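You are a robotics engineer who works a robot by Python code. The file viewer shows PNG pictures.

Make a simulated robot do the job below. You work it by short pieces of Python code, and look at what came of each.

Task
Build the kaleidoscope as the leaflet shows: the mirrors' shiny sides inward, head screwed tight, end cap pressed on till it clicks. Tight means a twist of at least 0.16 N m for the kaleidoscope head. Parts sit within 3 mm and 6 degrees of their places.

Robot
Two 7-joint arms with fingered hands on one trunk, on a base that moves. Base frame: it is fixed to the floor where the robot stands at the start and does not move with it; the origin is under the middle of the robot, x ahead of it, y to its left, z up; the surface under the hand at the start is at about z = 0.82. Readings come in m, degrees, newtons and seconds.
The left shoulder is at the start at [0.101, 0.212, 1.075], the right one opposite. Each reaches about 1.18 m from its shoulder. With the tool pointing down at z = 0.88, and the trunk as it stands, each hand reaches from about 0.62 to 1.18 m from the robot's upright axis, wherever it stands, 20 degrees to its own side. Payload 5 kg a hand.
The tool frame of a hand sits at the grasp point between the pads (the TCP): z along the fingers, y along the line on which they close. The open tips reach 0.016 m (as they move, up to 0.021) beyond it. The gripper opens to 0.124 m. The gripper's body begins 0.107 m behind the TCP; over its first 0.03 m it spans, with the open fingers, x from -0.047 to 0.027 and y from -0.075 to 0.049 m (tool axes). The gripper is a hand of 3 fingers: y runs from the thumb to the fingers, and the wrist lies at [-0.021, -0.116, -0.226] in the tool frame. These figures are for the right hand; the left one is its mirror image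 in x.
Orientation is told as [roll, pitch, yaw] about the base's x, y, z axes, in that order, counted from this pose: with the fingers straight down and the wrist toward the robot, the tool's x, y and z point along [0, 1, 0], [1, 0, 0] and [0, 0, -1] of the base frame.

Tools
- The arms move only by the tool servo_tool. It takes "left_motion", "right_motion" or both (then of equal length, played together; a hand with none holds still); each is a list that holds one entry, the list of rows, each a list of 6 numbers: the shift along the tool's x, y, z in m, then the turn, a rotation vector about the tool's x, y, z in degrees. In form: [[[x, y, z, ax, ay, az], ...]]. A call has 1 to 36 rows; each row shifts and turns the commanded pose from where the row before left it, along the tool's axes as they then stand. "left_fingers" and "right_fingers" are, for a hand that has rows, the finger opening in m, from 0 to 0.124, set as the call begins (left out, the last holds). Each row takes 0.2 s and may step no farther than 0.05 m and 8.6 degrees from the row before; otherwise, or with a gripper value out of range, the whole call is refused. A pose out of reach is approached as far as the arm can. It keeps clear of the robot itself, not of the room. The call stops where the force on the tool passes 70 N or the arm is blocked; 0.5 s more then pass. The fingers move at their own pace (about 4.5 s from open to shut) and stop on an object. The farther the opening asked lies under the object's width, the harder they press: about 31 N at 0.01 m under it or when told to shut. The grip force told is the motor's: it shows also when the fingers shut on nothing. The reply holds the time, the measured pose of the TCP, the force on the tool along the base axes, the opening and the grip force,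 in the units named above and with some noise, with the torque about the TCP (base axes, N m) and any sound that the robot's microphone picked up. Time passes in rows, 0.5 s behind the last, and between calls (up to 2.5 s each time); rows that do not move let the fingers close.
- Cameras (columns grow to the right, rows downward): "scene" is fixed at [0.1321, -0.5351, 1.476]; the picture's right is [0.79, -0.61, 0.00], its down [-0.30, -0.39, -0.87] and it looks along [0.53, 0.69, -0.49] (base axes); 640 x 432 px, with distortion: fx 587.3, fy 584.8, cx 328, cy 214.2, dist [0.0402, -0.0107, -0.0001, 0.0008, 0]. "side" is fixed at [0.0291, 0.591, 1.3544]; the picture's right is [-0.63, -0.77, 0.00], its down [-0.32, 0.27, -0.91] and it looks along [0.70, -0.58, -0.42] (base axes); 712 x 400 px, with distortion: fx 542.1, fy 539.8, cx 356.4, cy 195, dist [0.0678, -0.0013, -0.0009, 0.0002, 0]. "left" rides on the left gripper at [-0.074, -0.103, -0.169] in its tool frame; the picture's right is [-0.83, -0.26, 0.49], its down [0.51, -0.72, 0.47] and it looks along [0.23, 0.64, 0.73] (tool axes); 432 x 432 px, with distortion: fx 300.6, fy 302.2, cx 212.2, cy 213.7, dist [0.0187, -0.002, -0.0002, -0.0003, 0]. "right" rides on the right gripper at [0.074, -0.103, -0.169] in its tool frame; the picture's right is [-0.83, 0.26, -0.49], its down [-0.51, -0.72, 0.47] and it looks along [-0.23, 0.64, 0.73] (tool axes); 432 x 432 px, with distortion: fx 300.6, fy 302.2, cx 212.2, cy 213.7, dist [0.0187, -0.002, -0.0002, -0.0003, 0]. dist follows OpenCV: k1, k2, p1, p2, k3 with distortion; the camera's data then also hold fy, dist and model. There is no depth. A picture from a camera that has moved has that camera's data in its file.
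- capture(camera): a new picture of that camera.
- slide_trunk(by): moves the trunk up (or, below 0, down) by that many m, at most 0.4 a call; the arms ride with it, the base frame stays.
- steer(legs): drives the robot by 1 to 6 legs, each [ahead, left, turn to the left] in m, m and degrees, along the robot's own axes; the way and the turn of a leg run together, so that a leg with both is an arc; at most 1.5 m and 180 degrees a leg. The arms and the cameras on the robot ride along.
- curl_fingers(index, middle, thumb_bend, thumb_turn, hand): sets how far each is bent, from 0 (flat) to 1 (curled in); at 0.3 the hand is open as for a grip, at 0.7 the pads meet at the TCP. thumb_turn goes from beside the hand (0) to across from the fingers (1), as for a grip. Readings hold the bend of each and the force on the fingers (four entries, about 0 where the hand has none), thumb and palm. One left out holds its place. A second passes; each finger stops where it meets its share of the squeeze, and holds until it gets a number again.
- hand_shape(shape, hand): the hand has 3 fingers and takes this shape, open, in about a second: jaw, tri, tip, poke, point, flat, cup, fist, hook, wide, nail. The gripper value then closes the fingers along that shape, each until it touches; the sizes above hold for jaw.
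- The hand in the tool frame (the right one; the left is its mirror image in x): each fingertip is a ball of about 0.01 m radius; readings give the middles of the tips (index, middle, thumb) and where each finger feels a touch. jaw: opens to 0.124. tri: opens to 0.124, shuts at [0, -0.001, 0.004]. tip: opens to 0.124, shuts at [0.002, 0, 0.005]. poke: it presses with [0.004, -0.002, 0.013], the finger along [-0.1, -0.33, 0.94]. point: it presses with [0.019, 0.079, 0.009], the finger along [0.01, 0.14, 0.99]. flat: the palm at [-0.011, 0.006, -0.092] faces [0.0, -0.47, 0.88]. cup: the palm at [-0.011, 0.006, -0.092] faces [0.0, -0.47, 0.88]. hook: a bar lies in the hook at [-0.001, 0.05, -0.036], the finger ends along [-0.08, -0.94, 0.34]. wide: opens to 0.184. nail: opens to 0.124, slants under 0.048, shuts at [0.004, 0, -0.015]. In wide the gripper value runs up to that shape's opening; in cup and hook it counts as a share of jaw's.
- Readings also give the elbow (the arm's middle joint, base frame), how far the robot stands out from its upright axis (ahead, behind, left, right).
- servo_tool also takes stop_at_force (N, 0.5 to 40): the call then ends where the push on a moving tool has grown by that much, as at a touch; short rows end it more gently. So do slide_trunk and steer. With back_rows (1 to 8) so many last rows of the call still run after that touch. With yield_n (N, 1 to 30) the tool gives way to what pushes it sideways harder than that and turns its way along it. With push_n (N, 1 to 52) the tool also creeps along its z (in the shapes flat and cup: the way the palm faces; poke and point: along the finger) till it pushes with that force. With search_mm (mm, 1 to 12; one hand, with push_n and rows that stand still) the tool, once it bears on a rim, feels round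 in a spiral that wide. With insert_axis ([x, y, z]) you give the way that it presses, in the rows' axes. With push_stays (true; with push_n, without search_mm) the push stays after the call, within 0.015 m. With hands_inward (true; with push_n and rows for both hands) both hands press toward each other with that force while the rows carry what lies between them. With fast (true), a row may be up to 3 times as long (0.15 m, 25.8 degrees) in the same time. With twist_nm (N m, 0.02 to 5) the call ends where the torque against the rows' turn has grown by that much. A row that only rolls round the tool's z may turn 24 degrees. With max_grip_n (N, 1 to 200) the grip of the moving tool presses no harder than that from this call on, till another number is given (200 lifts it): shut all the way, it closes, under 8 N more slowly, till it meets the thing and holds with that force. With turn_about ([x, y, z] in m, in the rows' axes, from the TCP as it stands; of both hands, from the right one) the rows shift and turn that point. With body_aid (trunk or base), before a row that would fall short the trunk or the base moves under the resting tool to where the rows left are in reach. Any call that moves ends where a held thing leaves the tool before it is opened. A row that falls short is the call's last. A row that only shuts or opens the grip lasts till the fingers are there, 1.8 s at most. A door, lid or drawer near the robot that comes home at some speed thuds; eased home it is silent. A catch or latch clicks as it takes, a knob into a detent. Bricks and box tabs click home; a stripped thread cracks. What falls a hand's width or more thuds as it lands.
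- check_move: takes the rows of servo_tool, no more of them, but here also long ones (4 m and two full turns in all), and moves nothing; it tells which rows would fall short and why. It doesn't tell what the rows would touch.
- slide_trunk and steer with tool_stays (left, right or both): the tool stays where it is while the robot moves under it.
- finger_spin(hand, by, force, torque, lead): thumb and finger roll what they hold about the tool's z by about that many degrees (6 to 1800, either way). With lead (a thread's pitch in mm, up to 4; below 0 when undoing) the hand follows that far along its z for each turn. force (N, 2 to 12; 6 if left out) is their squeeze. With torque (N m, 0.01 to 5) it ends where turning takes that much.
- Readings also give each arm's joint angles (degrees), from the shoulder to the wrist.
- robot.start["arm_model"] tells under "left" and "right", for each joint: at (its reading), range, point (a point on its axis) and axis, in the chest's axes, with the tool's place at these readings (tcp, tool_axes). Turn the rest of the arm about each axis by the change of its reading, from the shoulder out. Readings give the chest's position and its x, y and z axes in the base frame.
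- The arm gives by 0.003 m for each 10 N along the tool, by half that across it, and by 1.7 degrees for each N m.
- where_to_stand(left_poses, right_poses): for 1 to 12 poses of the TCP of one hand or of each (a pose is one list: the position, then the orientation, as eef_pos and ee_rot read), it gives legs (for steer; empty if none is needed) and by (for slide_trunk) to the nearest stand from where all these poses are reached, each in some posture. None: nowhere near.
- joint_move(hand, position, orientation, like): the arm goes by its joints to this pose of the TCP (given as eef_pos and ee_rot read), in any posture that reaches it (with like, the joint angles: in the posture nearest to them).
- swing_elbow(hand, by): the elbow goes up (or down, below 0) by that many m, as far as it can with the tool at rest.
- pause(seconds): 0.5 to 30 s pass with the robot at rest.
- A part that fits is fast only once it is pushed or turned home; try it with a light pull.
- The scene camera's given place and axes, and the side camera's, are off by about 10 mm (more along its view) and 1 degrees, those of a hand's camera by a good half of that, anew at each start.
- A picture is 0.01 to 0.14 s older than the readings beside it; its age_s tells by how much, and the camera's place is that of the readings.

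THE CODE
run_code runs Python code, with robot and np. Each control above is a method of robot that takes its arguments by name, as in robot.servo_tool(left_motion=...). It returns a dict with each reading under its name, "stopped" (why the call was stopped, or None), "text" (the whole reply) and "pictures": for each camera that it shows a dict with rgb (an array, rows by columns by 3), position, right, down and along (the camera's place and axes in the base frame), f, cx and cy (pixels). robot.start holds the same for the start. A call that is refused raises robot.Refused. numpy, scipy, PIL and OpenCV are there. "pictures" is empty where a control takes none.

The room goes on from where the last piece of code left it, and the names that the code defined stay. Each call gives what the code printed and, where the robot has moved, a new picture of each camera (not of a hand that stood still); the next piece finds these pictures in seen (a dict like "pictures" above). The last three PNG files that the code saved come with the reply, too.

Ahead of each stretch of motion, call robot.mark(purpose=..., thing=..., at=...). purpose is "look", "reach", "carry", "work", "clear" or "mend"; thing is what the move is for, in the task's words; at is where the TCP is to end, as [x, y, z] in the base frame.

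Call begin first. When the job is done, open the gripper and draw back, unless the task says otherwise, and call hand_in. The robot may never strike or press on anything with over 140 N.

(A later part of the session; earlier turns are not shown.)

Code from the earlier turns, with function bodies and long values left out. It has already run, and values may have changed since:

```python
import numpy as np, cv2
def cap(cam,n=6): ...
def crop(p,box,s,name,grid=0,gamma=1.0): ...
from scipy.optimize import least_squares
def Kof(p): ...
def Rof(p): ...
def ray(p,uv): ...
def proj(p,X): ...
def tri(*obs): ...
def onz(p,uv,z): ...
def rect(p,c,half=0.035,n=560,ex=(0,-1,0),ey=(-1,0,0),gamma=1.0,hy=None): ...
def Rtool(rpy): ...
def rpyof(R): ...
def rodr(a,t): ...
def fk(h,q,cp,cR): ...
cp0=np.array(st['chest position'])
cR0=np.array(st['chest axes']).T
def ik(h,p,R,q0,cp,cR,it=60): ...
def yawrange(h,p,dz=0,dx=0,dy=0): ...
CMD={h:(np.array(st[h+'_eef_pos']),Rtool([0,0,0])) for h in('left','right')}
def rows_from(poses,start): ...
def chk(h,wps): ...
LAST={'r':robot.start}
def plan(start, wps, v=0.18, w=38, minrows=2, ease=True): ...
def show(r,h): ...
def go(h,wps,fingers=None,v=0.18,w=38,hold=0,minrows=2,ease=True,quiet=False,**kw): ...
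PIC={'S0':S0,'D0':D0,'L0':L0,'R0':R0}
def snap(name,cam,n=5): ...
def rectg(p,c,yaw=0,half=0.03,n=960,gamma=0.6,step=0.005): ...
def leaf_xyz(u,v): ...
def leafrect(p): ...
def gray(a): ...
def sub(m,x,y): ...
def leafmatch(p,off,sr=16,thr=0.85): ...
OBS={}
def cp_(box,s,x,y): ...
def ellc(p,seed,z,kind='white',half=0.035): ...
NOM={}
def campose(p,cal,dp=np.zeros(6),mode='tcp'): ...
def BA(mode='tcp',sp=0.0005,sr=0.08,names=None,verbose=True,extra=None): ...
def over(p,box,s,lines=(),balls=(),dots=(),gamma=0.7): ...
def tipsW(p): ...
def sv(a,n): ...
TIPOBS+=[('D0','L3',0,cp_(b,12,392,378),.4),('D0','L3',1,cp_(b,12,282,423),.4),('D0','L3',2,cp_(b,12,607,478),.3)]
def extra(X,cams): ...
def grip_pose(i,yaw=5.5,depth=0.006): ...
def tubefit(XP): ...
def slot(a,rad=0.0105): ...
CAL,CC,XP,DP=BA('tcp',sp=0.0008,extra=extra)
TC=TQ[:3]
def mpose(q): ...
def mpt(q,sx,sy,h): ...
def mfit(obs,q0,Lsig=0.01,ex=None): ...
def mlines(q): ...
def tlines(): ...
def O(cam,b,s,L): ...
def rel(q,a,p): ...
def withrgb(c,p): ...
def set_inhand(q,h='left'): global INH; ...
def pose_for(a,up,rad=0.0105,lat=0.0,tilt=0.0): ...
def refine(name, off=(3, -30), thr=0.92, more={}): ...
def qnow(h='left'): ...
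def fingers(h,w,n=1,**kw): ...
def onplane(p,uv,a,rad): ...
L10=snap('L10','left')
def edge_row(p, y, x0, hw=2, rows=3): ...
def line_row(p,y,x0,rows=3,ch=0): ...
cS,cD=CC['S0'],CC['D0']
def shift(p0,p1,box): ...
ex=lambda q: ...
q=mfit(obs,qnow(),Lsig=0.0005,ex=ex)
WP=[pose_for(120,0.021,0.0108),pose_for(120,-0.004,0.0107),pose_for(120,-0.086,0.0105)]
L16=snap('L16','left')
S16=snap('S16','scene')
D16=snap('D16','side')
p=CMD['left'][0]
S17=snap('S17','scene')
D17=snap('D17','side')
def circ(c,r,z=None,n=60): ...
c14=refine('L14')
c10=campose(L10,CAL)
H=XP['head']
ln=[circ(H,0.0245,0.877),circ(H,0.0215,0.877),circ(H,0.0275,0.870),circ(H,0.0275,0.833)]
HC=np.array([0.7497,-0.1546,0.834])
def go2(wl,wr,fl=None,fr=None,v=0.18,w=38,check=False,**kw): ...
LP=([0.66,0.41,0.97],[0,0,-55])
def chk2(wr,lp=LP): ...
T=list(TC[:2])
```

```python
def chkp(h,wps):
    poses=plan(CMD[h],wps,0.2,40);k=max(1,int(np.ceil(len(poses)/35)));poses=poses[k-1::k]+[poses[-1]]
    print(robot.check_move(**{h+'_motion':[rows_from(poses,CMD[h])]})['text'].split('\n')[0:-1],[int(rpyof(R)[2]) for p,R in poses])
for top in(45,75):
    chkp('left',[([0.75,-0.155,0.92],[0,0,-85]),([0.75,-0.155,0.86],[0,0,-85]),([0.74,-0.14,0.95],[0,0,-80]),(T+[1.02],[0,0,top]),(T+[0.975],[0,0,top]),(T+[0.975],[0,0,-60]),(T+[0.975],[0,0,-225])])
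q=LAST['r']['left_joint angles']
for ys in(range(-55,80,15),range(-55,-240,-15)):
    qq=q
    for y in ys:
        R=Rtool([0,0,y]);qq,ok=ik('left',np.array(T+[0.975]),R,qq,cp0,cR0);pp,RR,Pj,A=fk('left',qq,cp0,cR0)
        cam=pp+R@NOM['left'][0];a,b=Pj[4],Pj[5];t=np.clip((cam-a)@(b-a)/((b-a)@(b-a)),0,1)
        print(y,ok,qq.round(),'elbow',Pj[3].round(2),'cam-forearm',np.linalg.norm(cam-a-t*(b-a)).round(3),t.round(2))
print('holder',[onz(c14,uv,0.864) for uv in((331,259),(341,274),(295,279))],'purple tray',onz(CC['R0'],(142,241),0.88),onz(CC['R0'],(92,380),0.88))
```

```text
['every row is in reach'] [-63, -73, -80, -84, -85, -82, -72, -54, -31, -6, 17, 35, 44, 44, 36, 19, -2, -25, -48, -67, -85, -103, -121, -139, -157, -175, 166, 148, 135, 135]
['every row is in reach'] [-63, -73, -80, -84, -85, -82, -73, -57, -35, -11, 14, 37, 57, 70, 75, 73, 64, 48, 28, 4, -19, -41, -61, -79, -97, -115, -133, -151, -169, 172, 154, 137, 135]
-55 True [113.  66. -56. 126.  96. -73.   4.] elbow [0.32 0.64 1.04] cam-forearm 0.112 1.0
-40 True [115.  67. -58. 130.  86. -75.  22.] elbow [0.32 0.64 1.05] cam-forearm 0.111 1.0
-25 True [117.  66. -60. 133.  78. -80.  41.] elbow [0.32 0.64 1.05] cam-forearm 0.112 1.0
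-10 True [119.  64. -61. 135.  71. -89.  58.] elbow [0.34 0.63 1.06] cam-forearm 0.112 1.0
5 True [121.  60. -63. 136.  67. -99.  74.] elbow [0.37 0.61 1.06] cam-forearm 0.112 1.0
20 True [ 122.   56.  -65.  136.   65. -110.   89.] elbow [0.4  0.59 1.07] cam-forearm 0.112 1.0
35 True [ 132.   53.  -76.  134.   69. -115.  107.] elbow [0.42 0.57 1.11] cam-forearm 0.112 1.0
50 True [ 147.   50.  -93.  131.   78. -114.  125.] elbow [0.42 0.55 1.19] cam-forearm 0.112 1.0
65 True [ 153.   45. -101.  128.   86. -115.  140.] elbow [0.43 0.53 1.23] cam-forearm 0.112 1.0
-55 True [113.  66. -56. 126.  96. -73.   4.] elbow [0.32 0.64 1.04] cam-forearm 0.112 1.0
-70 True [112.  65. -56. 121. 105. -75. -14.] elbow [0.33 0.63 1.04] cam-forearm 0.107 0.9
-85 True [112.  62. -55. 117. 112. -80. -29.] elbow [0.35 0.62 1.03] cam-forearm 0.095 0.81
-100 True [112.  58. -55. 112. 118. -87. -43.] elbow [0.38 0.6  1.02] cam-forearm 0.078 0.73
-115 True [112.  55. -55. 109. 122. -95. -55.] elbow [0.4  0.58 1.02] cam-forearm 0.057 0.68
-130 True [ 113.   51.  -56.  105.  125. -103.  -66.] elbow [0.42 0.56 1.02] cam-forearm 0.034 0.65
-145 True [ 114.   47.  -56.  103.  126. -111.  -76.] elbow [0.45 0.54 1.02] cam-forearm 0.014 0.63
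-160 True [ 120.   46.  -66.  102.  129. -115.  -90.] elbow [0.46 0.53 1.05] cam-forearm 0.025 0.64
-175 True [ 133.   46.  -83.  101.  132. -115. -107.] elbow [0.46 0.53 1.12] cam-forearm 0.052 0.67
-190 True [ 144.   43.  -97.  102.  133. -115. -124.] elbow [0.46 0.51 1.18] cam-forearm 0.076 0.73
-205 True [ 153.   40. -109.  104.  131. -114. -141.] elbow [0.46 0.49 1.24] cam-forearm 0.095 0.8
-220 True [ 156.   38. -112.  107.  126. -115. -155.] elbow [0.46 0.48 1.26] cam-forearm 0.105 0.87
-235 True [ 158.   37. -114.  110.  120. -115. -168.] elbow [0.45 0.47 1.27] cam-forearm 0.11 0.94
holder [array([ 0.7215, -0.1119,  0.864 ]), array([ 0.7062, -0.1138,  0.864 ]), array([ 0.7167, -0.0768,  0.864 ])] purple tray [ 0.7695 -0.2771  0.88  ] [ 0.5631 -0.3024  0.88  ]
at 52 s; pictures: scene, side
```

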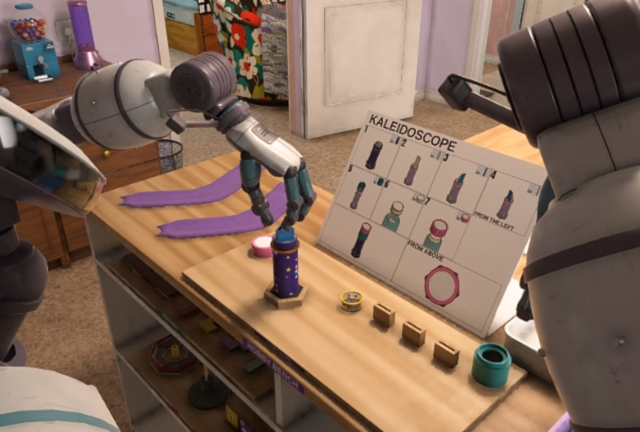

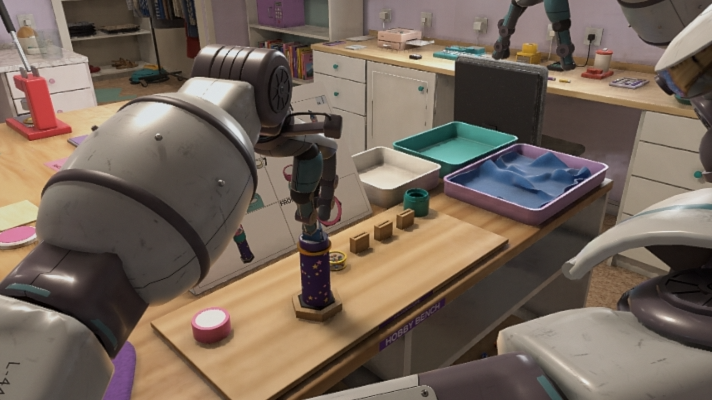

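```python
def seg(p,a,b):
    t=np.clip((p-a)@(b-a)/((b-a)@(b-a)),0,1);return np.linalg.norm(p-a-t*(b-a))
def simp(h,wps,every=2):
    qq=np.array(LAST['r'][h+'_joint angles'])
    for i,(p,R) in enumerate(plan(CMD[h],wps,0.2,40)):
        qq,ok=ik(h,p,R,qq,cp0,cR0);pp,RR,Pj,A=fk(h,qq,cp0,cR0);cam=pp+R@NOM[h][0]
        if i%every==0 or not ok:print(p.round(3),int(rpyof(R)[2]),ok,qq.round(),'elbow',Pj[3].round(2),'cam-fa',seg(cam,Pj[4],Pj[5]).round(3),'tube-fa',min(seg(TC+[0,0,0.03],Pj[3],Pj[4]),seg(TC+[0,0,0.03],Pj[4],Pj[5])).round(3))
WP=[([0.75,-0.155,0.92],[0,0,-82]),([0.75,-0.155,0.86],[0,0,-82]),([0.74,-0.14,0.95],[0,0,-75]),(T+[1.02],[0,0,70]),(T+[0.975],[0,0,70]),(T+[0.975],[0,0,-120])]
simp('right',WP)
print();simp('left',[([0.65,0.1,1.03],[0,0,-60]),([0.75,-0.155,0.92],[0,0,-85]),([0.75,-0.155,0.86],[0,0,-85])])
```

```text
[ 0.627 -0.302  1.151] -3 True [ 119.   58.  -35.  121. -104.  115. -128.] elbow [ 0.38 -0.6   1.07] cam-fa 0.112 tube-fa 0.651
[ 0.649 -0.275  1.14 ] -17 True [ 131.   57.  -53.  120. -107.  115. -112.] elbow [ 0.39 -0.6   1.12] cam-fa 0.112 tube-fa 0.598
[ 0.672 -0.248  1.124] -32 True [ 143.   54.  -72.  118. -106.  115.  -94.] elbow [ 0.4  -0.58  1.17] cam-fa 0.112 tube-fa 0.542
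[ 0.692 -0.224  1.103] -44 True [ 151.   49.  -86.  115. -103.  115.  -78.] elbow [ 0.41 -0.55  1.22] cam-fa 0.112 tube-fa 0.491
[ 0.709 -0.204  1.079] -55 True [ 154.   44.  -94.  111. -100.  115.  -65.] elbow [ 0.43 -0.51  1.24] cam-fa 0.112 tube-fa 0.447
[ 0.723 -0.187  1.051] -64 True [ 155.   39. -100.  108.  -97.  115.  -55.] elbow [ 0.45 -0.49  1.25] cam-fa 0.112 tube-fa 0.409
[ 0.735 -0.173  1.021] -72 True [ 153.   36. -103.  105.  -94.  115.  -47.] elbow [ 0.47 -0.46  1.25] cam-fa 0.112 tube-fa 0.376
[ 0.743 -0.163  0.989] -77 True [ 151.   33. -104.  103.  -94.  115.  -40.] elbow [ 0.49 -0.44  1.24] cam-fa 0.112 tube-fa 0.348
[ 0.748 -0.157  0.955] -80 True [ 148.   32. -105.  102.  -94.  114.  -36.] elbow [ 0.5  -0.44  1.22] cam-fa 0.112 tube-fa 0.324
[ 0.75  -0.155  0.92 ] -81 True [ 146.   32. -106.  102.  -95.  113.  -34.] elbow [ 0.51 -0.43  1.2 ] cam-fa 0.112 tube-fa 0.304
[ 0.75  -0.155  0.868] -82 True [ 142.   31. -108.  102.  -98.  110.  -32.] elbow [ 0.52 -0.43  1.18] cam-fa 0.112 tube-fa 0.28
[ 0.748 -0.153  0.881] -80 True [ 143.   31. -108.  103.  -97.  110.  -33.] elbow [ 0.51 -0.43  1.19] cam-fa 0.112 tube-fa 0.283
[ 0.742 -0.144  0.939] -76 True [ 147.   32. -105.  104.  -95.  112.  -37.] elbow [ 0.5  -0.43  1.22] cam-fa 0.112 tube-fa 0.303
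[ 0.736 -0.133  0.956] -71 True [ 149.   32. -105.  106.  -96.  112.  -41.] elbow [ 0.5  -0.43  1.23] cam-fa 0.112 tube-fa 0.305
[ 0.729 -0.118  0.965] -65 True [ 150.   32. -104.  108.  -97.  110.  -45.] elbow [ 0.5  -0.43  1.23] cam-fa 0.112 tube-fa 0.301
[ 0.72  -0.098  0.973] -56 True [ 151.   31. -103.  110.  -99.  108.  -51.] elbow [ 0.5  -0.43  1.24] cam-fa 0.112 tube-fa 0.298
[ 0.711 -0.076  0.981] -46 True [ 151.   31. -102.  113. -101.  105.  -57.] elbow [ 0.49 -0.43  1.24] cam-fa 0.112 tube-fa 0.297
[ 0.701 -0.05   0.988] -35 True [ 152.   31. -100.  115. -103.  101.  -65.] elbow [ 0.49 -0.43  1.25] cam-fa 0.112 tube-fa 0.298
[ 0.691 -0.023  0.994] -23 True [ 152.   31.  -99.  117. -104.   96.  -73.] elbow [ 0.49 -0.43  1.25] cam-fa 0.112 tube-fa 0.302
[0.68  0.006 0.999] -11 True [ 151.   31.  -97.  119. -106.   90.  -82.] elbow [ 0.49 -0.43  1.25] cam-fa 0.112 tube-fa 0.305
[0.669 0.035 1.003] 1 True [ 150.   31.  -95.  120. -106.   85.  -91.] elbow [ 0.5  -0.43  1.24] cam-fa 0.112 tube-fa 0.308
[0.659 0.064 1.007] 13 True [ 149.   31.  -94.  119. -105.   79. -101.] elbow [ 0.5  -0.42  1.24] cam-fa 0.112 tube-fa 0.309
[0.649 0.092 1.011] 25 True [ 148.   30.  -92.  119. -103.   73. -112.] elbow [ 0.51 -0.42  1.23] cam-fa 0.112 tube-fa 0.308
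[0.639 0.118 1.014] 36 True [ 147.   29.  -90.  117. -101.   69. -122.] elbow [ 0.51 -0.41  1.22] cam-fa 0.112 tube-fa 0.304
[0.631 0.142 1.016] 46 True [ 145.   27.  -89.  115.  -97.   65. -132.] elbow [ 0.52 -0.4   1.22] cam-fa 0.112 tube-fa 0.299
[0.624 0.162 1.018] 55 True [ 144.   25.  -87.  113.  -94.   63. -142.] elbow [ 0.53 -0.38  1.21] cam-fa 0.112 tube-fa 0.293
[0.618 0.178 1.019] 62 True [ 143.   24.  -86.  111.  -90.   61. -150.] elbow [ 0.54 -0.37  1.2 ] cam-fa 0.112 tube-fa 0.288
[0.614 0.19  1.02 ] 67 True [ 142.   23.  -85.  110.  -88.   61. -156.] elbow [ 0.54 -0.36  1.2 ] cam-fa 0.112 tube-fa 0.284
[0.612 0.196 1.02 ] 69 True [ 141.   22.  -85.  109.  -86.   61. -159.] elbow [ 0.54 -0.36  1.19] cam-fa 0.112 tube-fa 0.282
[0.612 0.197 0.997] 70 True [ 140.   22.  -86.  110.  -88.   59. -158.] elbow [ 0.55 -0.36  1.18] cam-fa 0.112 tube-fa 0.261
[0.612 0.197 0.975] 69 True [ 139.   22.  -87.  111.  -90.   58. -157.] elbow [ 0.55 -0.36  1.17] cam-fa 0.112 tube-fa 0.242
[0.612 0.197 0.975] 68 True [ 139.   22.  -87.  111.  -91.   58. -156.] elbow [ 0.55 -0.36  1.17] cam-fa 0.112 tube-fa 0.242
[0.612 0.197 0.975] 67 True [ 139.   22.  -88.  111.  -92.   58. -154.] elbow [ 0.55 -0.36  1.17] cam-fa 0.112 tube-fa 0.242
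[0.612 0.197 0.975] 64 True [ 140.   22.  -88.  112.  -94.   59. -150.] elbow [ 0.55 -0.36  1.18] cam-fa 0.112 tube-fa 0.242
[0.612 0.197 0.975] 61 True [ 141.   22.  -89.  113.  -96.   59. -145.] elbow [ 0.55 -0.36  1.18] cam-fa 0.112 tube-fa 0.242
[0.612 0.197 0.975] 56 True [ 141.   22.  -89.  113.  -99.   61. -139.] elbow [ 0.55 -0.35  1.19] cam-fa 0.112 tube-fa 0.242
[0.612 0.197 0.975] 51 True [ 142.   21.  -90.  114. -101.   62. -131.] elbow [ 0.54 -0.35  1.2 ] cam-fa 0.112 tube-fa 0.242
[0.612 0.197 0.975] 45 True [ 144.   20.  -91.  115. -104.   65. -124.] elbow [ 0.54 -0.34  1.21] cam-fa 0.112 tube-fa 0.242
[0.612 0.197 0.975] 38 True [ 145.   19.  -92.  116. -106.   68. -115.] elbow [ 0.54 -0.33  1.22] cam-fa 0.112 tube-fa 0.242
[0.612 0.197 0.975] 30 True [ 146.   18.  -92.  116. -107.   72. -106.] elbow [ 0.54 -0.32  1.23] cam-fa 0.112 tube-fa 0.242
[0.612 0.197 0.975] 21 True [ 147.   16.  -93.  116. -108.   77.  -97.] elbow [ 0.54 -0.31  1.24] cam-fa 0.112 tube-fa 0.242
[0.612 0.197 0.975] 12 True [ 148.   13.  -94.  115. -108.   82.  -88.] elbow [ 0.54 -0.29  1.25] cam-fa 0.112 tube-fa 0.242
[0.612 0.197 0.975] 2 True [ 149.   11.  -94.  114. -106.   88.  -78.] elbow [ 0.54 -0.27  1.25] cam-fa 0.112 tube-fa 0.242
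[0.612 0.197 0.975] -9 True [ 150.    8.  -95.  112. -103.   94.  -68.] elbow [ 0.54 -0.24  1.26] cam-fa 0.112 tube-fa 0.242
[0.612 0.197 0.975] -21 True [ 151.    5.  -95.  109. -100.  100.  -58.] elbow [ 0.54 -0.22  1.27] cam-fa 0.112 tube-fa 0.242
[0.612 0.197 0.975] -33 True [151.   2. -96. 105. -95. 105. -48.] elbow [ 0.54 -0.19  1.27] cam-fa 0.112 tube-fa 0.24
[0.612 0.197 0.975] -47 True [150.  -1. -96. 100. -89. 110. -37.] elbow [ 0.54 -0.17  1.26] cam-fa 0.112 tube-fa 0.238
[0.612 0.197 0.975] -61 True [150.  -3. -97.  95. -83. 115. -26.] elbow [ 0.54 -0.15  1.26] cam-fa 0.112 tube-fa 0.233
[0.612 0.197 0.975] -76 True [ 152.   -5. -100.   90.  -73.  115.  -14.] elbow [ 0.53 -0.13  1.27] cam-fa 0.112 tube-fa 0.233
[0.612 0.197 0.975] -92 True [ 153.   -7. -103.   84.  -63.  115.   -2.] elbow [ 0.53 -0.12  1.28] cam-fa 0.112 tube-fa 0.232
[0.612 0.197 0.975] -109 True [ 153.   -8. -105.   79.  -54.  115.   11.] elbow [ 0.53 -0.11  1.27] cam-fa 0.11 tube-fa 0.231
[0.612 0.197 0.975] -119 True [ 152.   -8. -106.   77.  -49.  114.   19.] elbow [ 0.53 -0.11  1.27] cam-fa 0.108 tube-fa 0.23

[0.61  0.189 1.002] -55 True [114.  66. -55. 125.  98. -73.   4.] elbow [0.32 0.64 1.05] cam-fa 0.112 tube-fa 0.263
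[0.637 0.129 1.026] -58 True [119.  55. -57. 120.  96. -78.   7.] elbow [0.4  0.59 1.06] cam-fa 0.112 tube-fa 0.257
[0.667 0.059 1.027] -63 True [121.  45. -59. 114.  93. -79.   6.] elbow [0.46 0.53 1.06] cam-fa 0.111 tube-fa 0.224
[ 0.701 -0.027  1.008] -71 True [121.  34. -62. 105.  92. -78.  -1.] elbow [0.52 0.45 1.05] cam-fa 0.111 tube-fa 0.173
[ 0.732 -0.106  0.976] -79 True [120.  24. -65.  96.  92. -76. -10.] elbow [0.55 0.38 1.04] cam-fa 0.108 tube-fa 0.122
[ 0.749 -0.152  0.934] -84 True [118.  19. -67.  89.  92. -74. -17.] elbow [0.56 0.34 1.02] cam-fa 0.106 tube-fa 0.08
[ 0.75  -0.155  0.877] -85 True [114.  19. -69.  89.  89. -71. -19.] elbow [0.56 0.34 0.99] cam-fa 0.106 tube-fa 0.052
at 52 s; pictures: none, as the robot has not moved
```

```python
HY=-82
gh=HC+[0,0,0.027]-Rtool([0,0,HY])@np.array([-0.004,0,0]);print(gh)
p=CMD['left'][0]
WL=[(p+[0,0.002,0.025],[0,-2,-55]),([0.63,0.31,1.01],[0,0,-55]),LP];WR=[([0.72,-0.19,1.04],[0,0,-62]),(gh+[0,0,0.045],[0,0,HY])]
go2(WL,WR,check=True)
robot.mark(purpose='reach',thing='kaleidoscope head',at=list(map(float,gh)))
r=go2(WL,WR,fr=0.07)
L18=snap('L18','left');R18=snap('R18','right');S18=snap('S18','scene');D18=snap('D18','side')
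crop(R18,(110,190,290,370),6,'a.png',10,gamma=0.7)
c18=campose(L18,CAL);u=proj(c18,TC)[0].astype(int);print(u)
sv(over(c18,(u[0]-50,max(0,u[1]-60),u[0]+50,u[1]+40),10,tlines()),'b.png')
balls=[(t,0.0085) for t in tipsW(R18)]
sv(np.hstack([over(withrgb(cS,S18),(440,290,540,400),7,balls=balls),over(withrgb(cD,D18),(375,130,455,240),7,balls=balls)]),'c.png')
```

```text
[ 0.7537 -0.154   0.861 ]
14 every row is in reach
left fingertips at the last pose, as now bent (base frame): [[0.662, 0.39, 0.964], [0.681, 0.404, 0.964], [0.647, 0.425, 0.965]]
right fingertips at the last pose, as now bent (base frame): [[0.772, -0.224, 0.901], [0.747, -0.228, 0.9], [0.743, -0.083, 0.903]]
t 55.2 stopped None | pos [0.6573, 0.4087, 0.9699] rot [0.2, 0.0, -55.1] F [0.6, -1.1, -0.3] T [-0.01, -0.01, 0.0] gap 0.0158 grip 0.1
   cmd [0.66 0.41 0.97] [  0.   0. -55.] q [108.9, 79.4, -54.9, 107.3, 109.0, -74.7, -27.5] elbow [0.2195, 0.678, 1.0599] chest [0.0843, -0.0005, 1.0882]
   tips [[-0.0092, 0.0182, 0.0057], [0.0159, 0.0182, 0.0041], [0.0001, -0.0192, 0.0034]] ff [0.0, 0.0, 0.0, 0.1, 0.0, 0.0]
    {"left joints allow a turn about the tool's z of": [150.0, -190.0], "right joints allow a turn about the tool's z of": [220.0, -120.0]}
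t 55.2 stopped None | pos [0.7533, -0.1539, 0.9058] rot [-0.2, -0.2, -82.2] F [-0.7, 0.7, 0.7] T [0.01, -0.01, -0.01] gap 0.07 grip 0.0
   cmd [ 0.7537 -0.154   0.906 ] [  0.   0. -82.] q [149.7, 29.4, -113.4, 101.0, -92.0, 107.1, -33.2] elbow [0.5051, -0.4203, 1.23] chest [0.0843, -0.0005, 1.0882]
   tips [[0.0081, 0.0439, 0.0046], [-0.0149, 0.0454, 0.0049], [0.0006, -0.0456, 0.0041]] ff [0.0, 0.0, 0.0, 0.0, 0.0, 0.0]
    {"left joints allow a turn about the tool's z of": [150.0, -190.0], "right joints allow a turn about the tool's z of": [220.0, -120.0]}
[311  55]
at 55 s; pictures: scene, right, left, side, a.png, b.png, c.png
```

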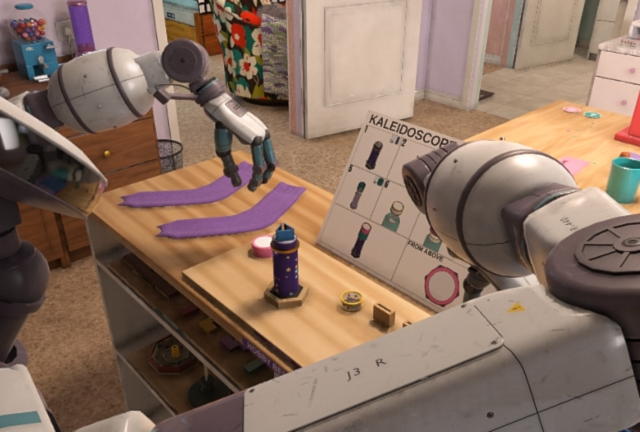

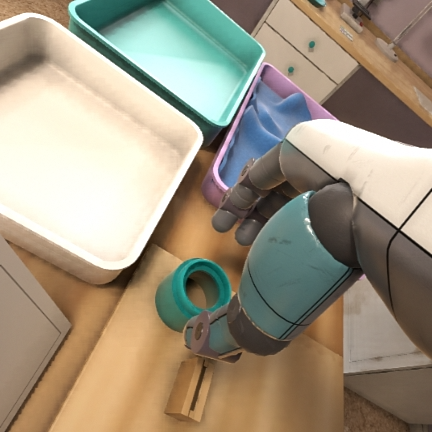

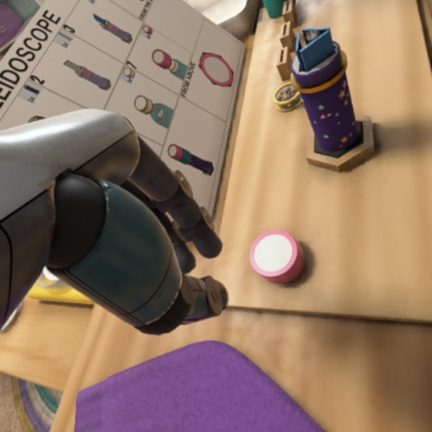

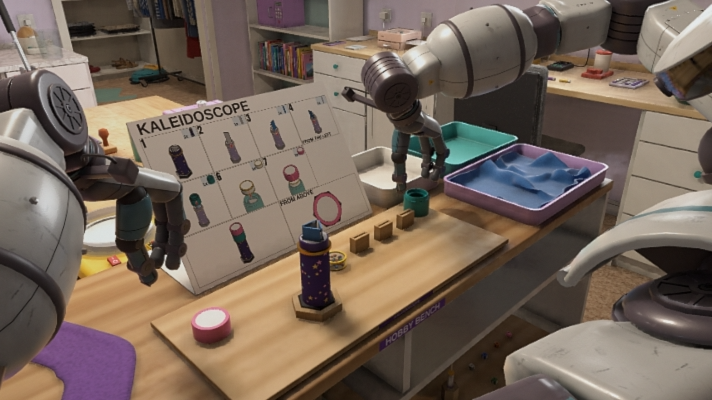

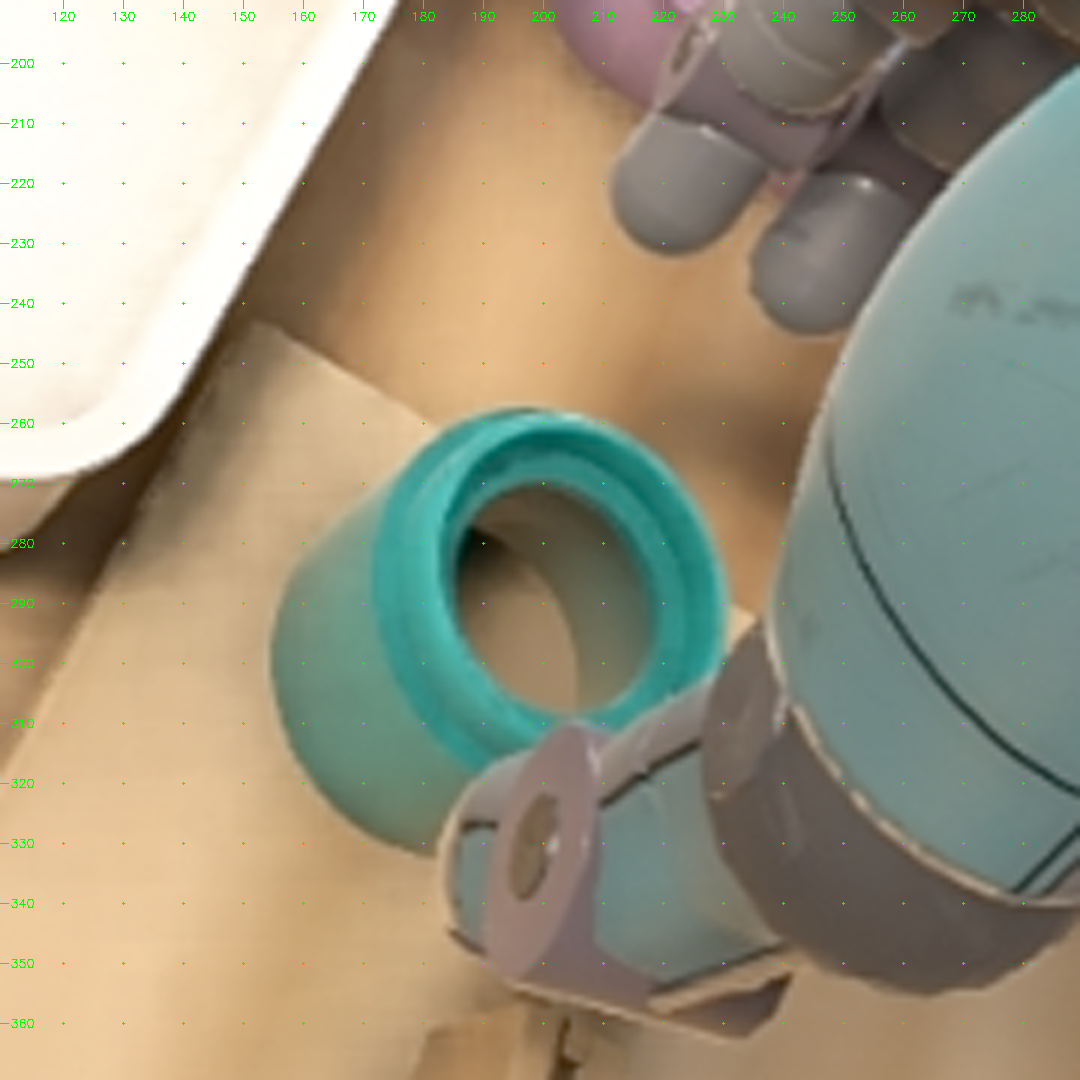

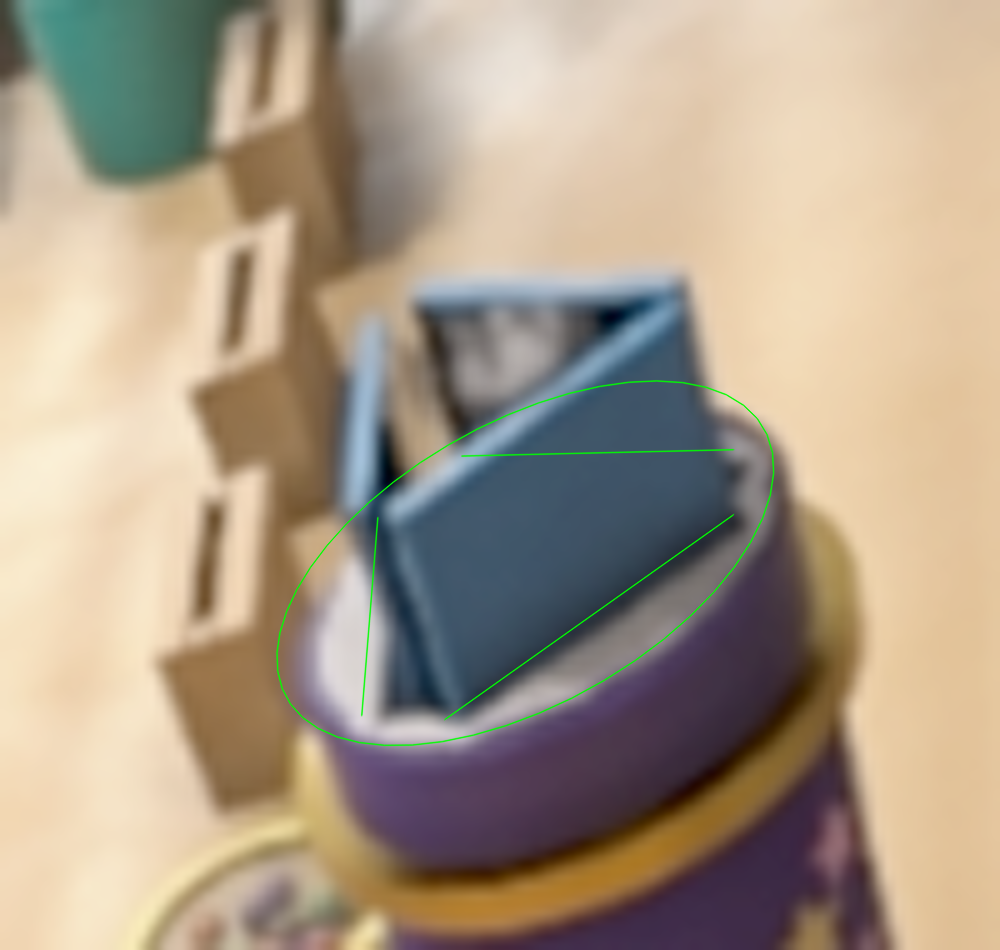

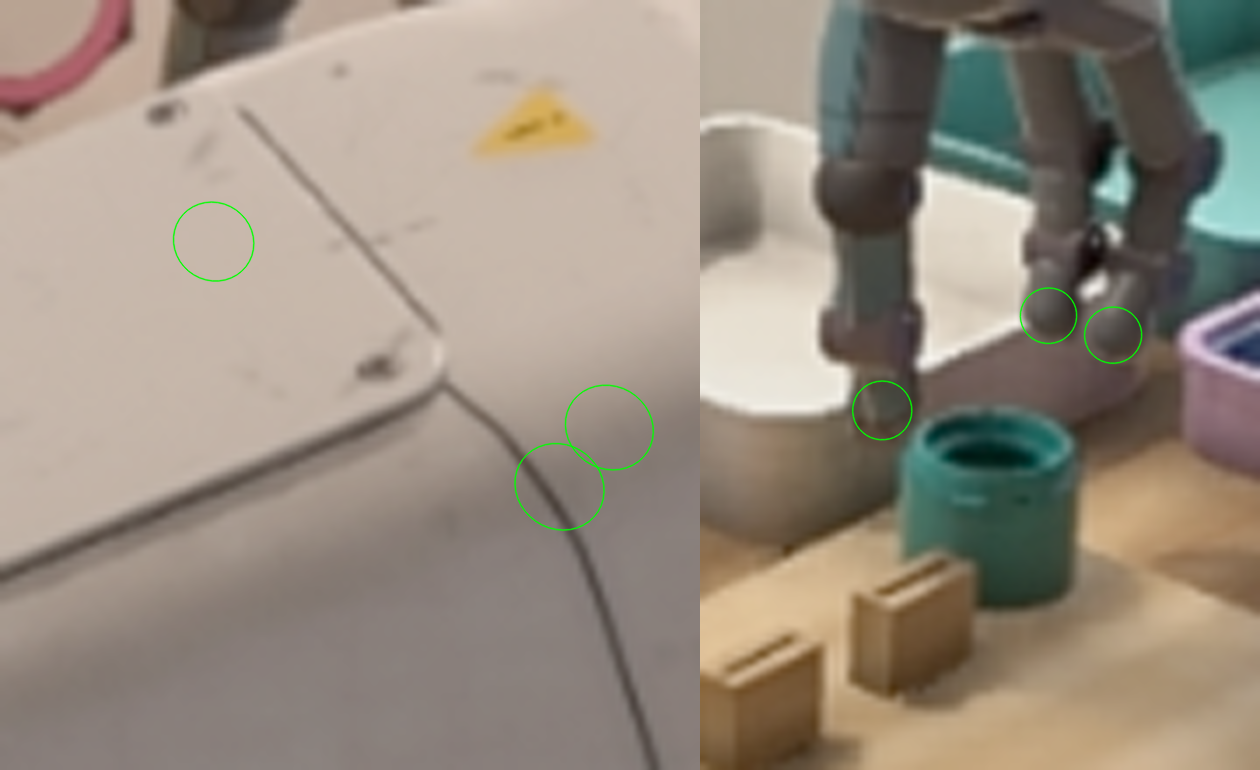

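```python
b=(110,190)
OBS['R18']={'boardFR':cp_(b,6,254,318)}
OBS['L14'].update(boardFR=cp_((322,170),7,368,33))
TIPOBS+=[('R18','R18',0,cp_(b,6,676,190),1.0),('R18','R18',1,cp_(b,6,814,270),1.0)]
def circfit(cam,c,r0,sign=0,band=0.0025,ch=None,ths=None,verbose=False):
    # fit a level circle edge (radius about r0) at height c[2]
    P_=[];rr=np.arange(r0-band,r0+band,0.00005);img=cam['f32'].astype(np.float32)
    for th in (ths if ths is not None else np.linspace(0,2*np.pi,60,endpoint=False)):
        X=np.c_[c[0]+rr*np.cos(th),c[1]+rr*np.sin(th),np.full(len(rr),c[2])];q=proj(cam,X).astype(np.float32)
        v=cv2.remap(img,q[None,:,0],q[None,:,1],cv2.INTER_CUBIC);v=cv2.GaussianBlur(v,(0,0),6)[0];g=np.gradient(v,axis=0)
        s=np.linalg.norm(g,axis=1) if sign==0 else sign*(g@np.array(ch if ch is not None else [1,1,1.]))
        i=np.argmax(s)
        if 2<i<len(rr)-3:P_.append(X[i,:2])
    P_=np.array(P_);s=least_squares(lambda q:np.hypot(P_[:,0]-q[0],P_[:,1]-q[1])-q[2],[c[0],c[1],r0],loss='cauchy',f_scale=0.0002)
    if verbose:print(len(P_),'inl',(np.abs(s.fun)<0.0004).sum(),s.x)
    return np.array([s.x[0],s.x[1],c[2]]),s.x[2]
for n in('R0','R18','L14','L10','L9','S0'):
    c=CC.get(n) or campose(PIC[n],CAL);c=dict(c);c['f32']=PIC[n]['f32']
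    c0=np.array([HC[0],HC[1],0.872]) if n!='R18' else onz(c,cp_(b,6,553,598),0.872)
    X,rad=circfit(c,c0,0.016,1,ch=[0,1,1],band=0.003,verbose=True)
    if n in OBS and n!='S0':OBS[n]['hole']=tuple(proj(c,X)[0])
for n in OBS:OBS[n].pop('head',None)
OBS['L18']=leafmatch(L18,(3,-30),sr=20,thr=0.92);print(list(OBS['L18']));OBS['L18']['cap']=ellc(L18,(272,253),0.855)[0]
CAL,CC2,XP,DP=BA('tcp',sp=0.0008,extra=extra);CC.update(CC2);cS,cD=CC['S0'],CC['D0'];TQ=tubefit(XP);TC=TQ[:3];TY=TQ[3]
print('head in right tool',Rtool(R18['rot']).T@(XP['hole']-R18['tcp']-DP['R18'][:3]))
```

```text
60 inl 60 [ 0.7479 -0.1551  0.0156]
60 inl 42 [ 0.7473 -0.153   0.0157]
60 inl 60 [ 0.7482 -0.1553  0.0156]
60 inl 60 [ 0.7479 -0.1554  0.0155]
60 inl 51 [ 0.7471 -0.1552  0.0156]
60 inl 32 [ 0.7488 -0.155   0.0146]
['lf_t6', 'lf_t7', 'lf_fa', 'lf_ab', 'lf_fin', 'lf_rg']
tcp cost 47.0 560 216
  scene [10.5 -9.2  2.3] [ 0.52 -0.26 -0.45]
  side [ 4.1 -1.8  3.2] [-0.51 -0.43  0.04]
  left [ 2.4  4.1 -2.9] [ 0.15 -0.3   0.13]
  right [ -2.1   2.5 -11. ] [0.01 0.1  0.01]
  S0 rms 0.11
  D0 rms 0.11
  L0 rms 0.04 [ 0.09 -1.02 -0.54] [-0.04 -0.01 -0.04]
  L1 rms 0.08 [-0.09 -0.56  1.19] [-0.03 -0.02  0.  ]
  L2 rms 0.09 [-1.02 -0.03 -0.99] [-0.03  0.05 -0.06]
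  R0 rms 0.14 [-0.5  -0.09 -0.13] [-0.02  0.01  0.01]
  L3 rms 0.12 [-0.68  0.45 -1.  ] [0.01 0.05 0.1 ]
  L5 rms 0.11 [-0.37 -0.1   0.43] [0.06 0.01 0.01]
  L4 rms 0.15 [-0.23  0.44  0.28] [-0.05 -0.04  0.04]
  L6 rms 0.04 [0.88 0.1  0.16] [ 0.06 -0.01 -0.01]
  L8 rms 0.02 [0.25 0.09 0.55] [ 0.01 -0.02  0.  ]
  L14 rms 0.1 [ 0.59 -0.19 -0.37] [ 0.04  0.02 -0.09]
  R18 rms 0.18 [ 0.18 -0.3   0.13] [-0.01 -0.02 -0.01]
  L18 rms 0.07 [0.69 0.09 0.19] [-0.03  0.    0.05]
   cell [0.6887 0.1036 0.8513]
   m1L [0.7013 0.0489 0.9612]
   m1R [0.7033 0.0223 0.9629]
   m2L [ 0.7075 -0.0154  0.962 ]
   m2R [ 0.7098 -0.0422  0.9631]
   m3L [ 0.7143 -0.0799  0.9621]
   m3R [ 0.7164 -0.1066  0.9633]
   boardFR [ 0.8013 -0.1846  0.8326]
   cap [0.6609 0.3496 0.8569]
   c1 [0.6237 0.2119 0.9599]
   c2 [0.6267 0.1846 0.9591]
   c3 [0.6193 0.1791 0.9599]
   c6 [0.6158 0.2156 0.9596]
   c4 [0.594  0.1907 0.9592]
   hole [ 0.7484 -0.1542  0.8705]
tube [0.6121 0.1969 0.9595 5.661  0.0131 0.0138] 0.4631448524551329
head in right tool [-0.0049 -0.0008  0.0355]
at 55 s; pictures: none, as the robot has not moved
```

```python
gh=gh+Rtool([0,0,HY])@np.array([-0.0009,-0.0006,0.001]);print(gh)
r=go('right',[(gh,[0,0,HY])],v=0.08)
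r=fingers('right',0.04,2,max_grip_n=10)
R19=snap('R19','right');D19=snap('D19','side')
crop(R19,(110,190,290,370),6,'a.png',10,gamma=0.7)
crop(D19,(375,150,455,240),9,'b.png',10,gamma=0.7)
```

```text
[ 0.7527 -0.1536  0.86  ]
t 56.4 stopped None | pos [0.7529, -0.1538, 0.8584] rot [-0.2, -0.2, -82.1] F [-0.3, -1.0, -0.3] T [-0.01, 0.0, -0.01] gap 0.07 grip 0.0
   cmd [ 0.7527 -0.1536  0.86  ] [  0.   0. -82.] q [146.2, 29.3, -114.6, 101.7, -94.6, 104.9, -31.0] elbow [0.5149, -0.4171, 1.2053] chest [0.0843, -0.0004, 1.0882]
   tips [[0.0081, 0.0439, 0.0046], [-0.0149, 0.0454, 0.0049], [0.0006, -0.0456, 0.0041]] ff [0.1, 0.0, 0.0, 0.0, 0.0, 0.0]
    {"right joints allow a turn about the tool's z of": [230.0, -130.0]}
t 57.8 stopped None | pos [0.7532, -0.1536, 0.8587] rot [-0.1, -0.2, -82.1] F [0.1, 0.3, 0.3] T [-0.01, -0.03, 0.0] gap 0.0479 grip 9.6
   cmd [ 0.7527 -0.1536  0.86  ] [  0.   0. -82.] q [146.2, 29.3, -114.5, 101.6, -94.6, 104.9, -31.1] elbow [0.5149, -0.4171, 1.2053] chest [0.0841, -0.0004, 1.0882]
   tips [[0.0087, 0.0322, 0.004], [-0.0161, 0.0328, 0.004], [0.0002, -0.0345, 0.0032]] ff [5.2, 3.1, 0.0, 0.0, 8.7, 0.0]
    {'left_mean force': [-0.15, 0.0, -0.21], 'right_mean force': [0.05, 0.22, 0.1], 'right_touch': [[0.0062, 0.025, 0.0044], [-0.0122, 0.0255, 0.0037], [-0.0004, -0.0267, 0.0028]], "right joints allow a turn about the tool's z of": [230.0, -130.0]}
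at 58 s; pictures: scene, right, side, a.png, b.png
```

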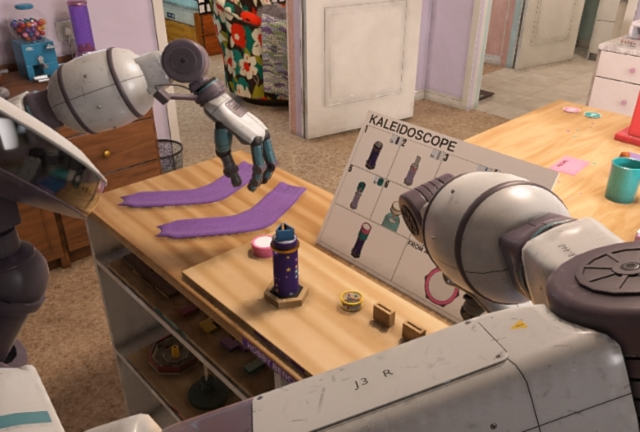

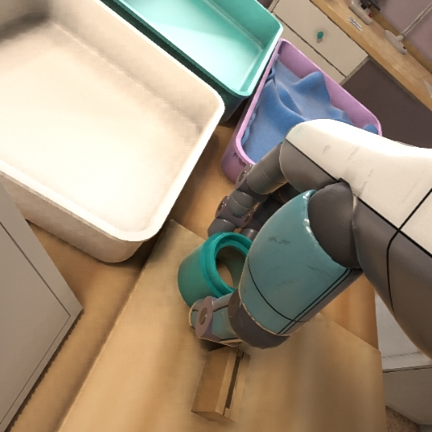

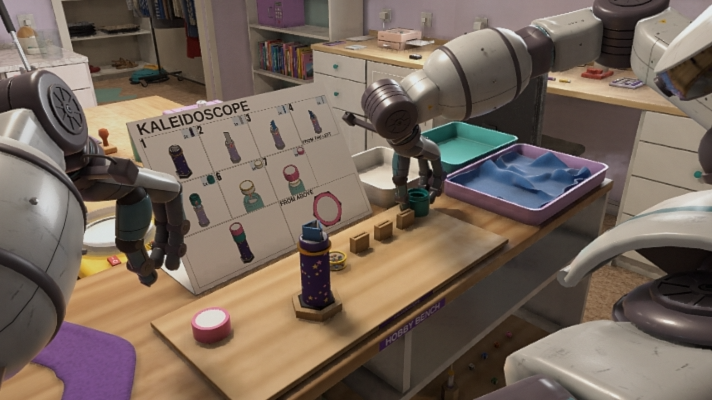

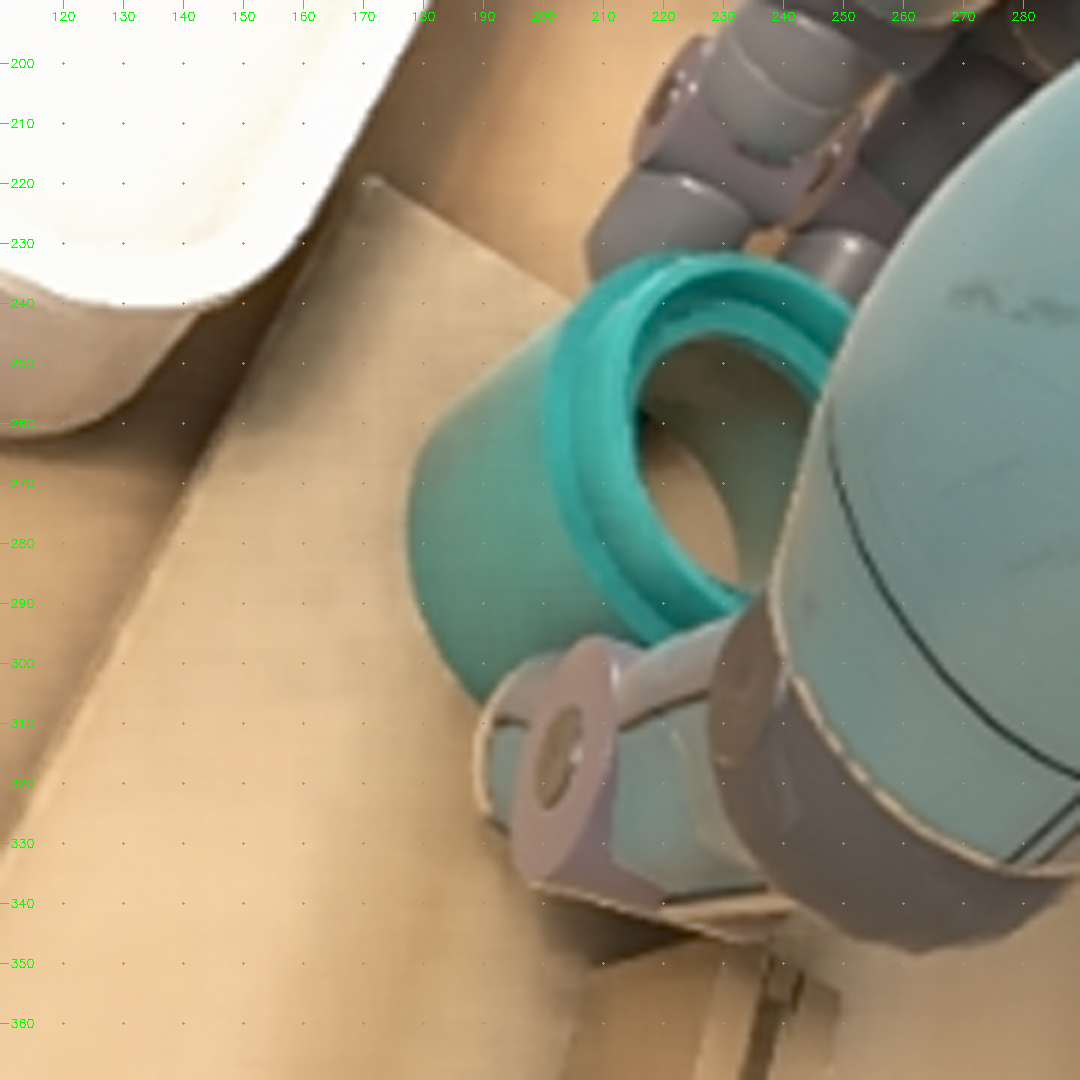

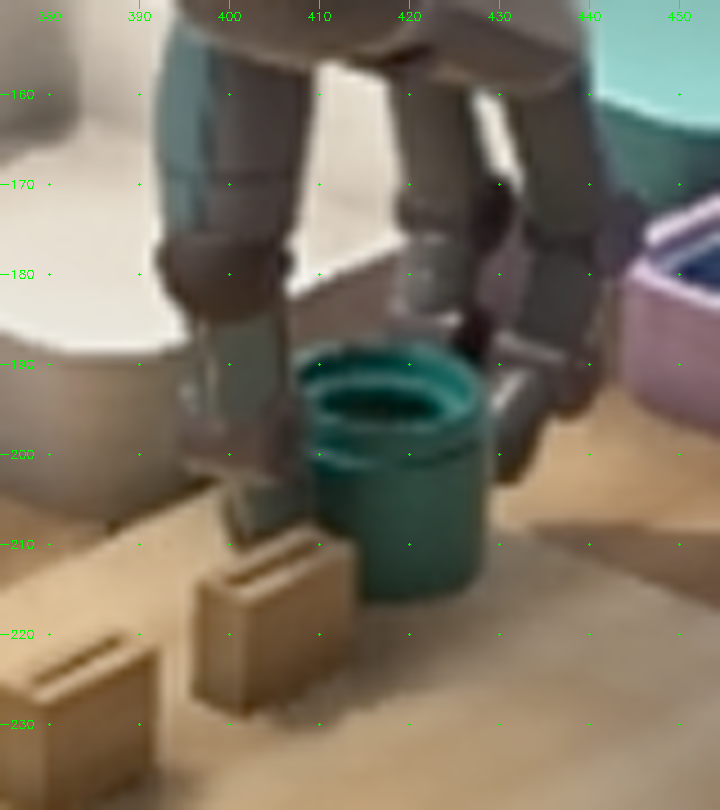

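```python
HIN=np.array([-0.004,-0.0005,0.0265])
def rpose(z,yaw,off=None,c=None,tilt=(0,0)):
    off=HIN if off is None else off;c=TC if c is None else c
    e=[tilt[0],tilt[1],yaw];return np.array([c[0],c[1],z])-Rtool(e)@off,e
w=rpose(0.985,72)
WP=[(gh+[0,0,0.055],[0,0,-80]),([0.715,-0.08,0.98],[0,0,-45]),([0.628,0.15,1.02],[0,0,52]),w]
chkp('right',WP)
robot.mark(purpose='carry',thing='kaleidoscope head',at=[float(w[0][0]),float(w[0][1]),0.98])
r=go('right',WP,v=0.15,w=40)
L20=snap('L20','left');R20=snap('R20','right');S20=snap('S20','scene');D20=snap('D20','side')
hb=np.array([TC[0],TC[1],0.985]);ln=[circ(hb,0.0267),circ(hb,0.0267,0.985+0.037)]
cL=CC['L18']
sv(np.hstack([over(withrgb(cS,S20),(255,180,315,270),10,ln),over(withrgb(cD,D20),(280,180,340,270),10,ln)]),'a.png')
sv(over(withrgb(cL,L20),(250,0,370,100),9,ln+tlines()[:1]),'b.png')
sv(over(campose(R20,CAL),(110,190,290,370),6,ln+tlines()[:1]),'c.png')
```

```text
['every row is in reach'] [-81, -80, -78, -73, -66, -58, -49, -42, -36, -29, -22, -16, -9, -2, 3, 10, 17, 23, 30, 37, 43, 50, 57, 63, 69, 72, 72]
t 63.7 stopped None | pos [0.6094, 0.1988, 1.0109] rot [0.2, -0.1, 71.9] F [-0.1, 0.3, -0.3] T [0.0, 0.01, -0.02] gap 0.0452 grip 9.7
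   cmd [0.6085 0.1986 1.0115] [ 0.  0. 72.] q [141.6, 21.9, -86.5, 108.8, -85.2, 58.4, -161.0] elbow [0.5452, -0.3594, 1.1958] chest [0.0842, -0.0004, 1.0884]
   tips [[0.0081, 0.0327, 0.0049], [-0.0161, 0.0328, 0.004], [0.0005, -0.0341, 0.005]] ff [5.8, 3.1, 0.0, 0.1, 9.0, 0.0]
    {'right_touch': [[0.0045, 0.0253, 0.0047], [-0.013, 0.0262, 0.0049], [0.0008, -0.0253, 0.0039]], "right joints allow a turn about the tool's z of": [350.0, 0.0]}
at 64 s; pictures: scene, right, side, a.png, b.png, c.png
```

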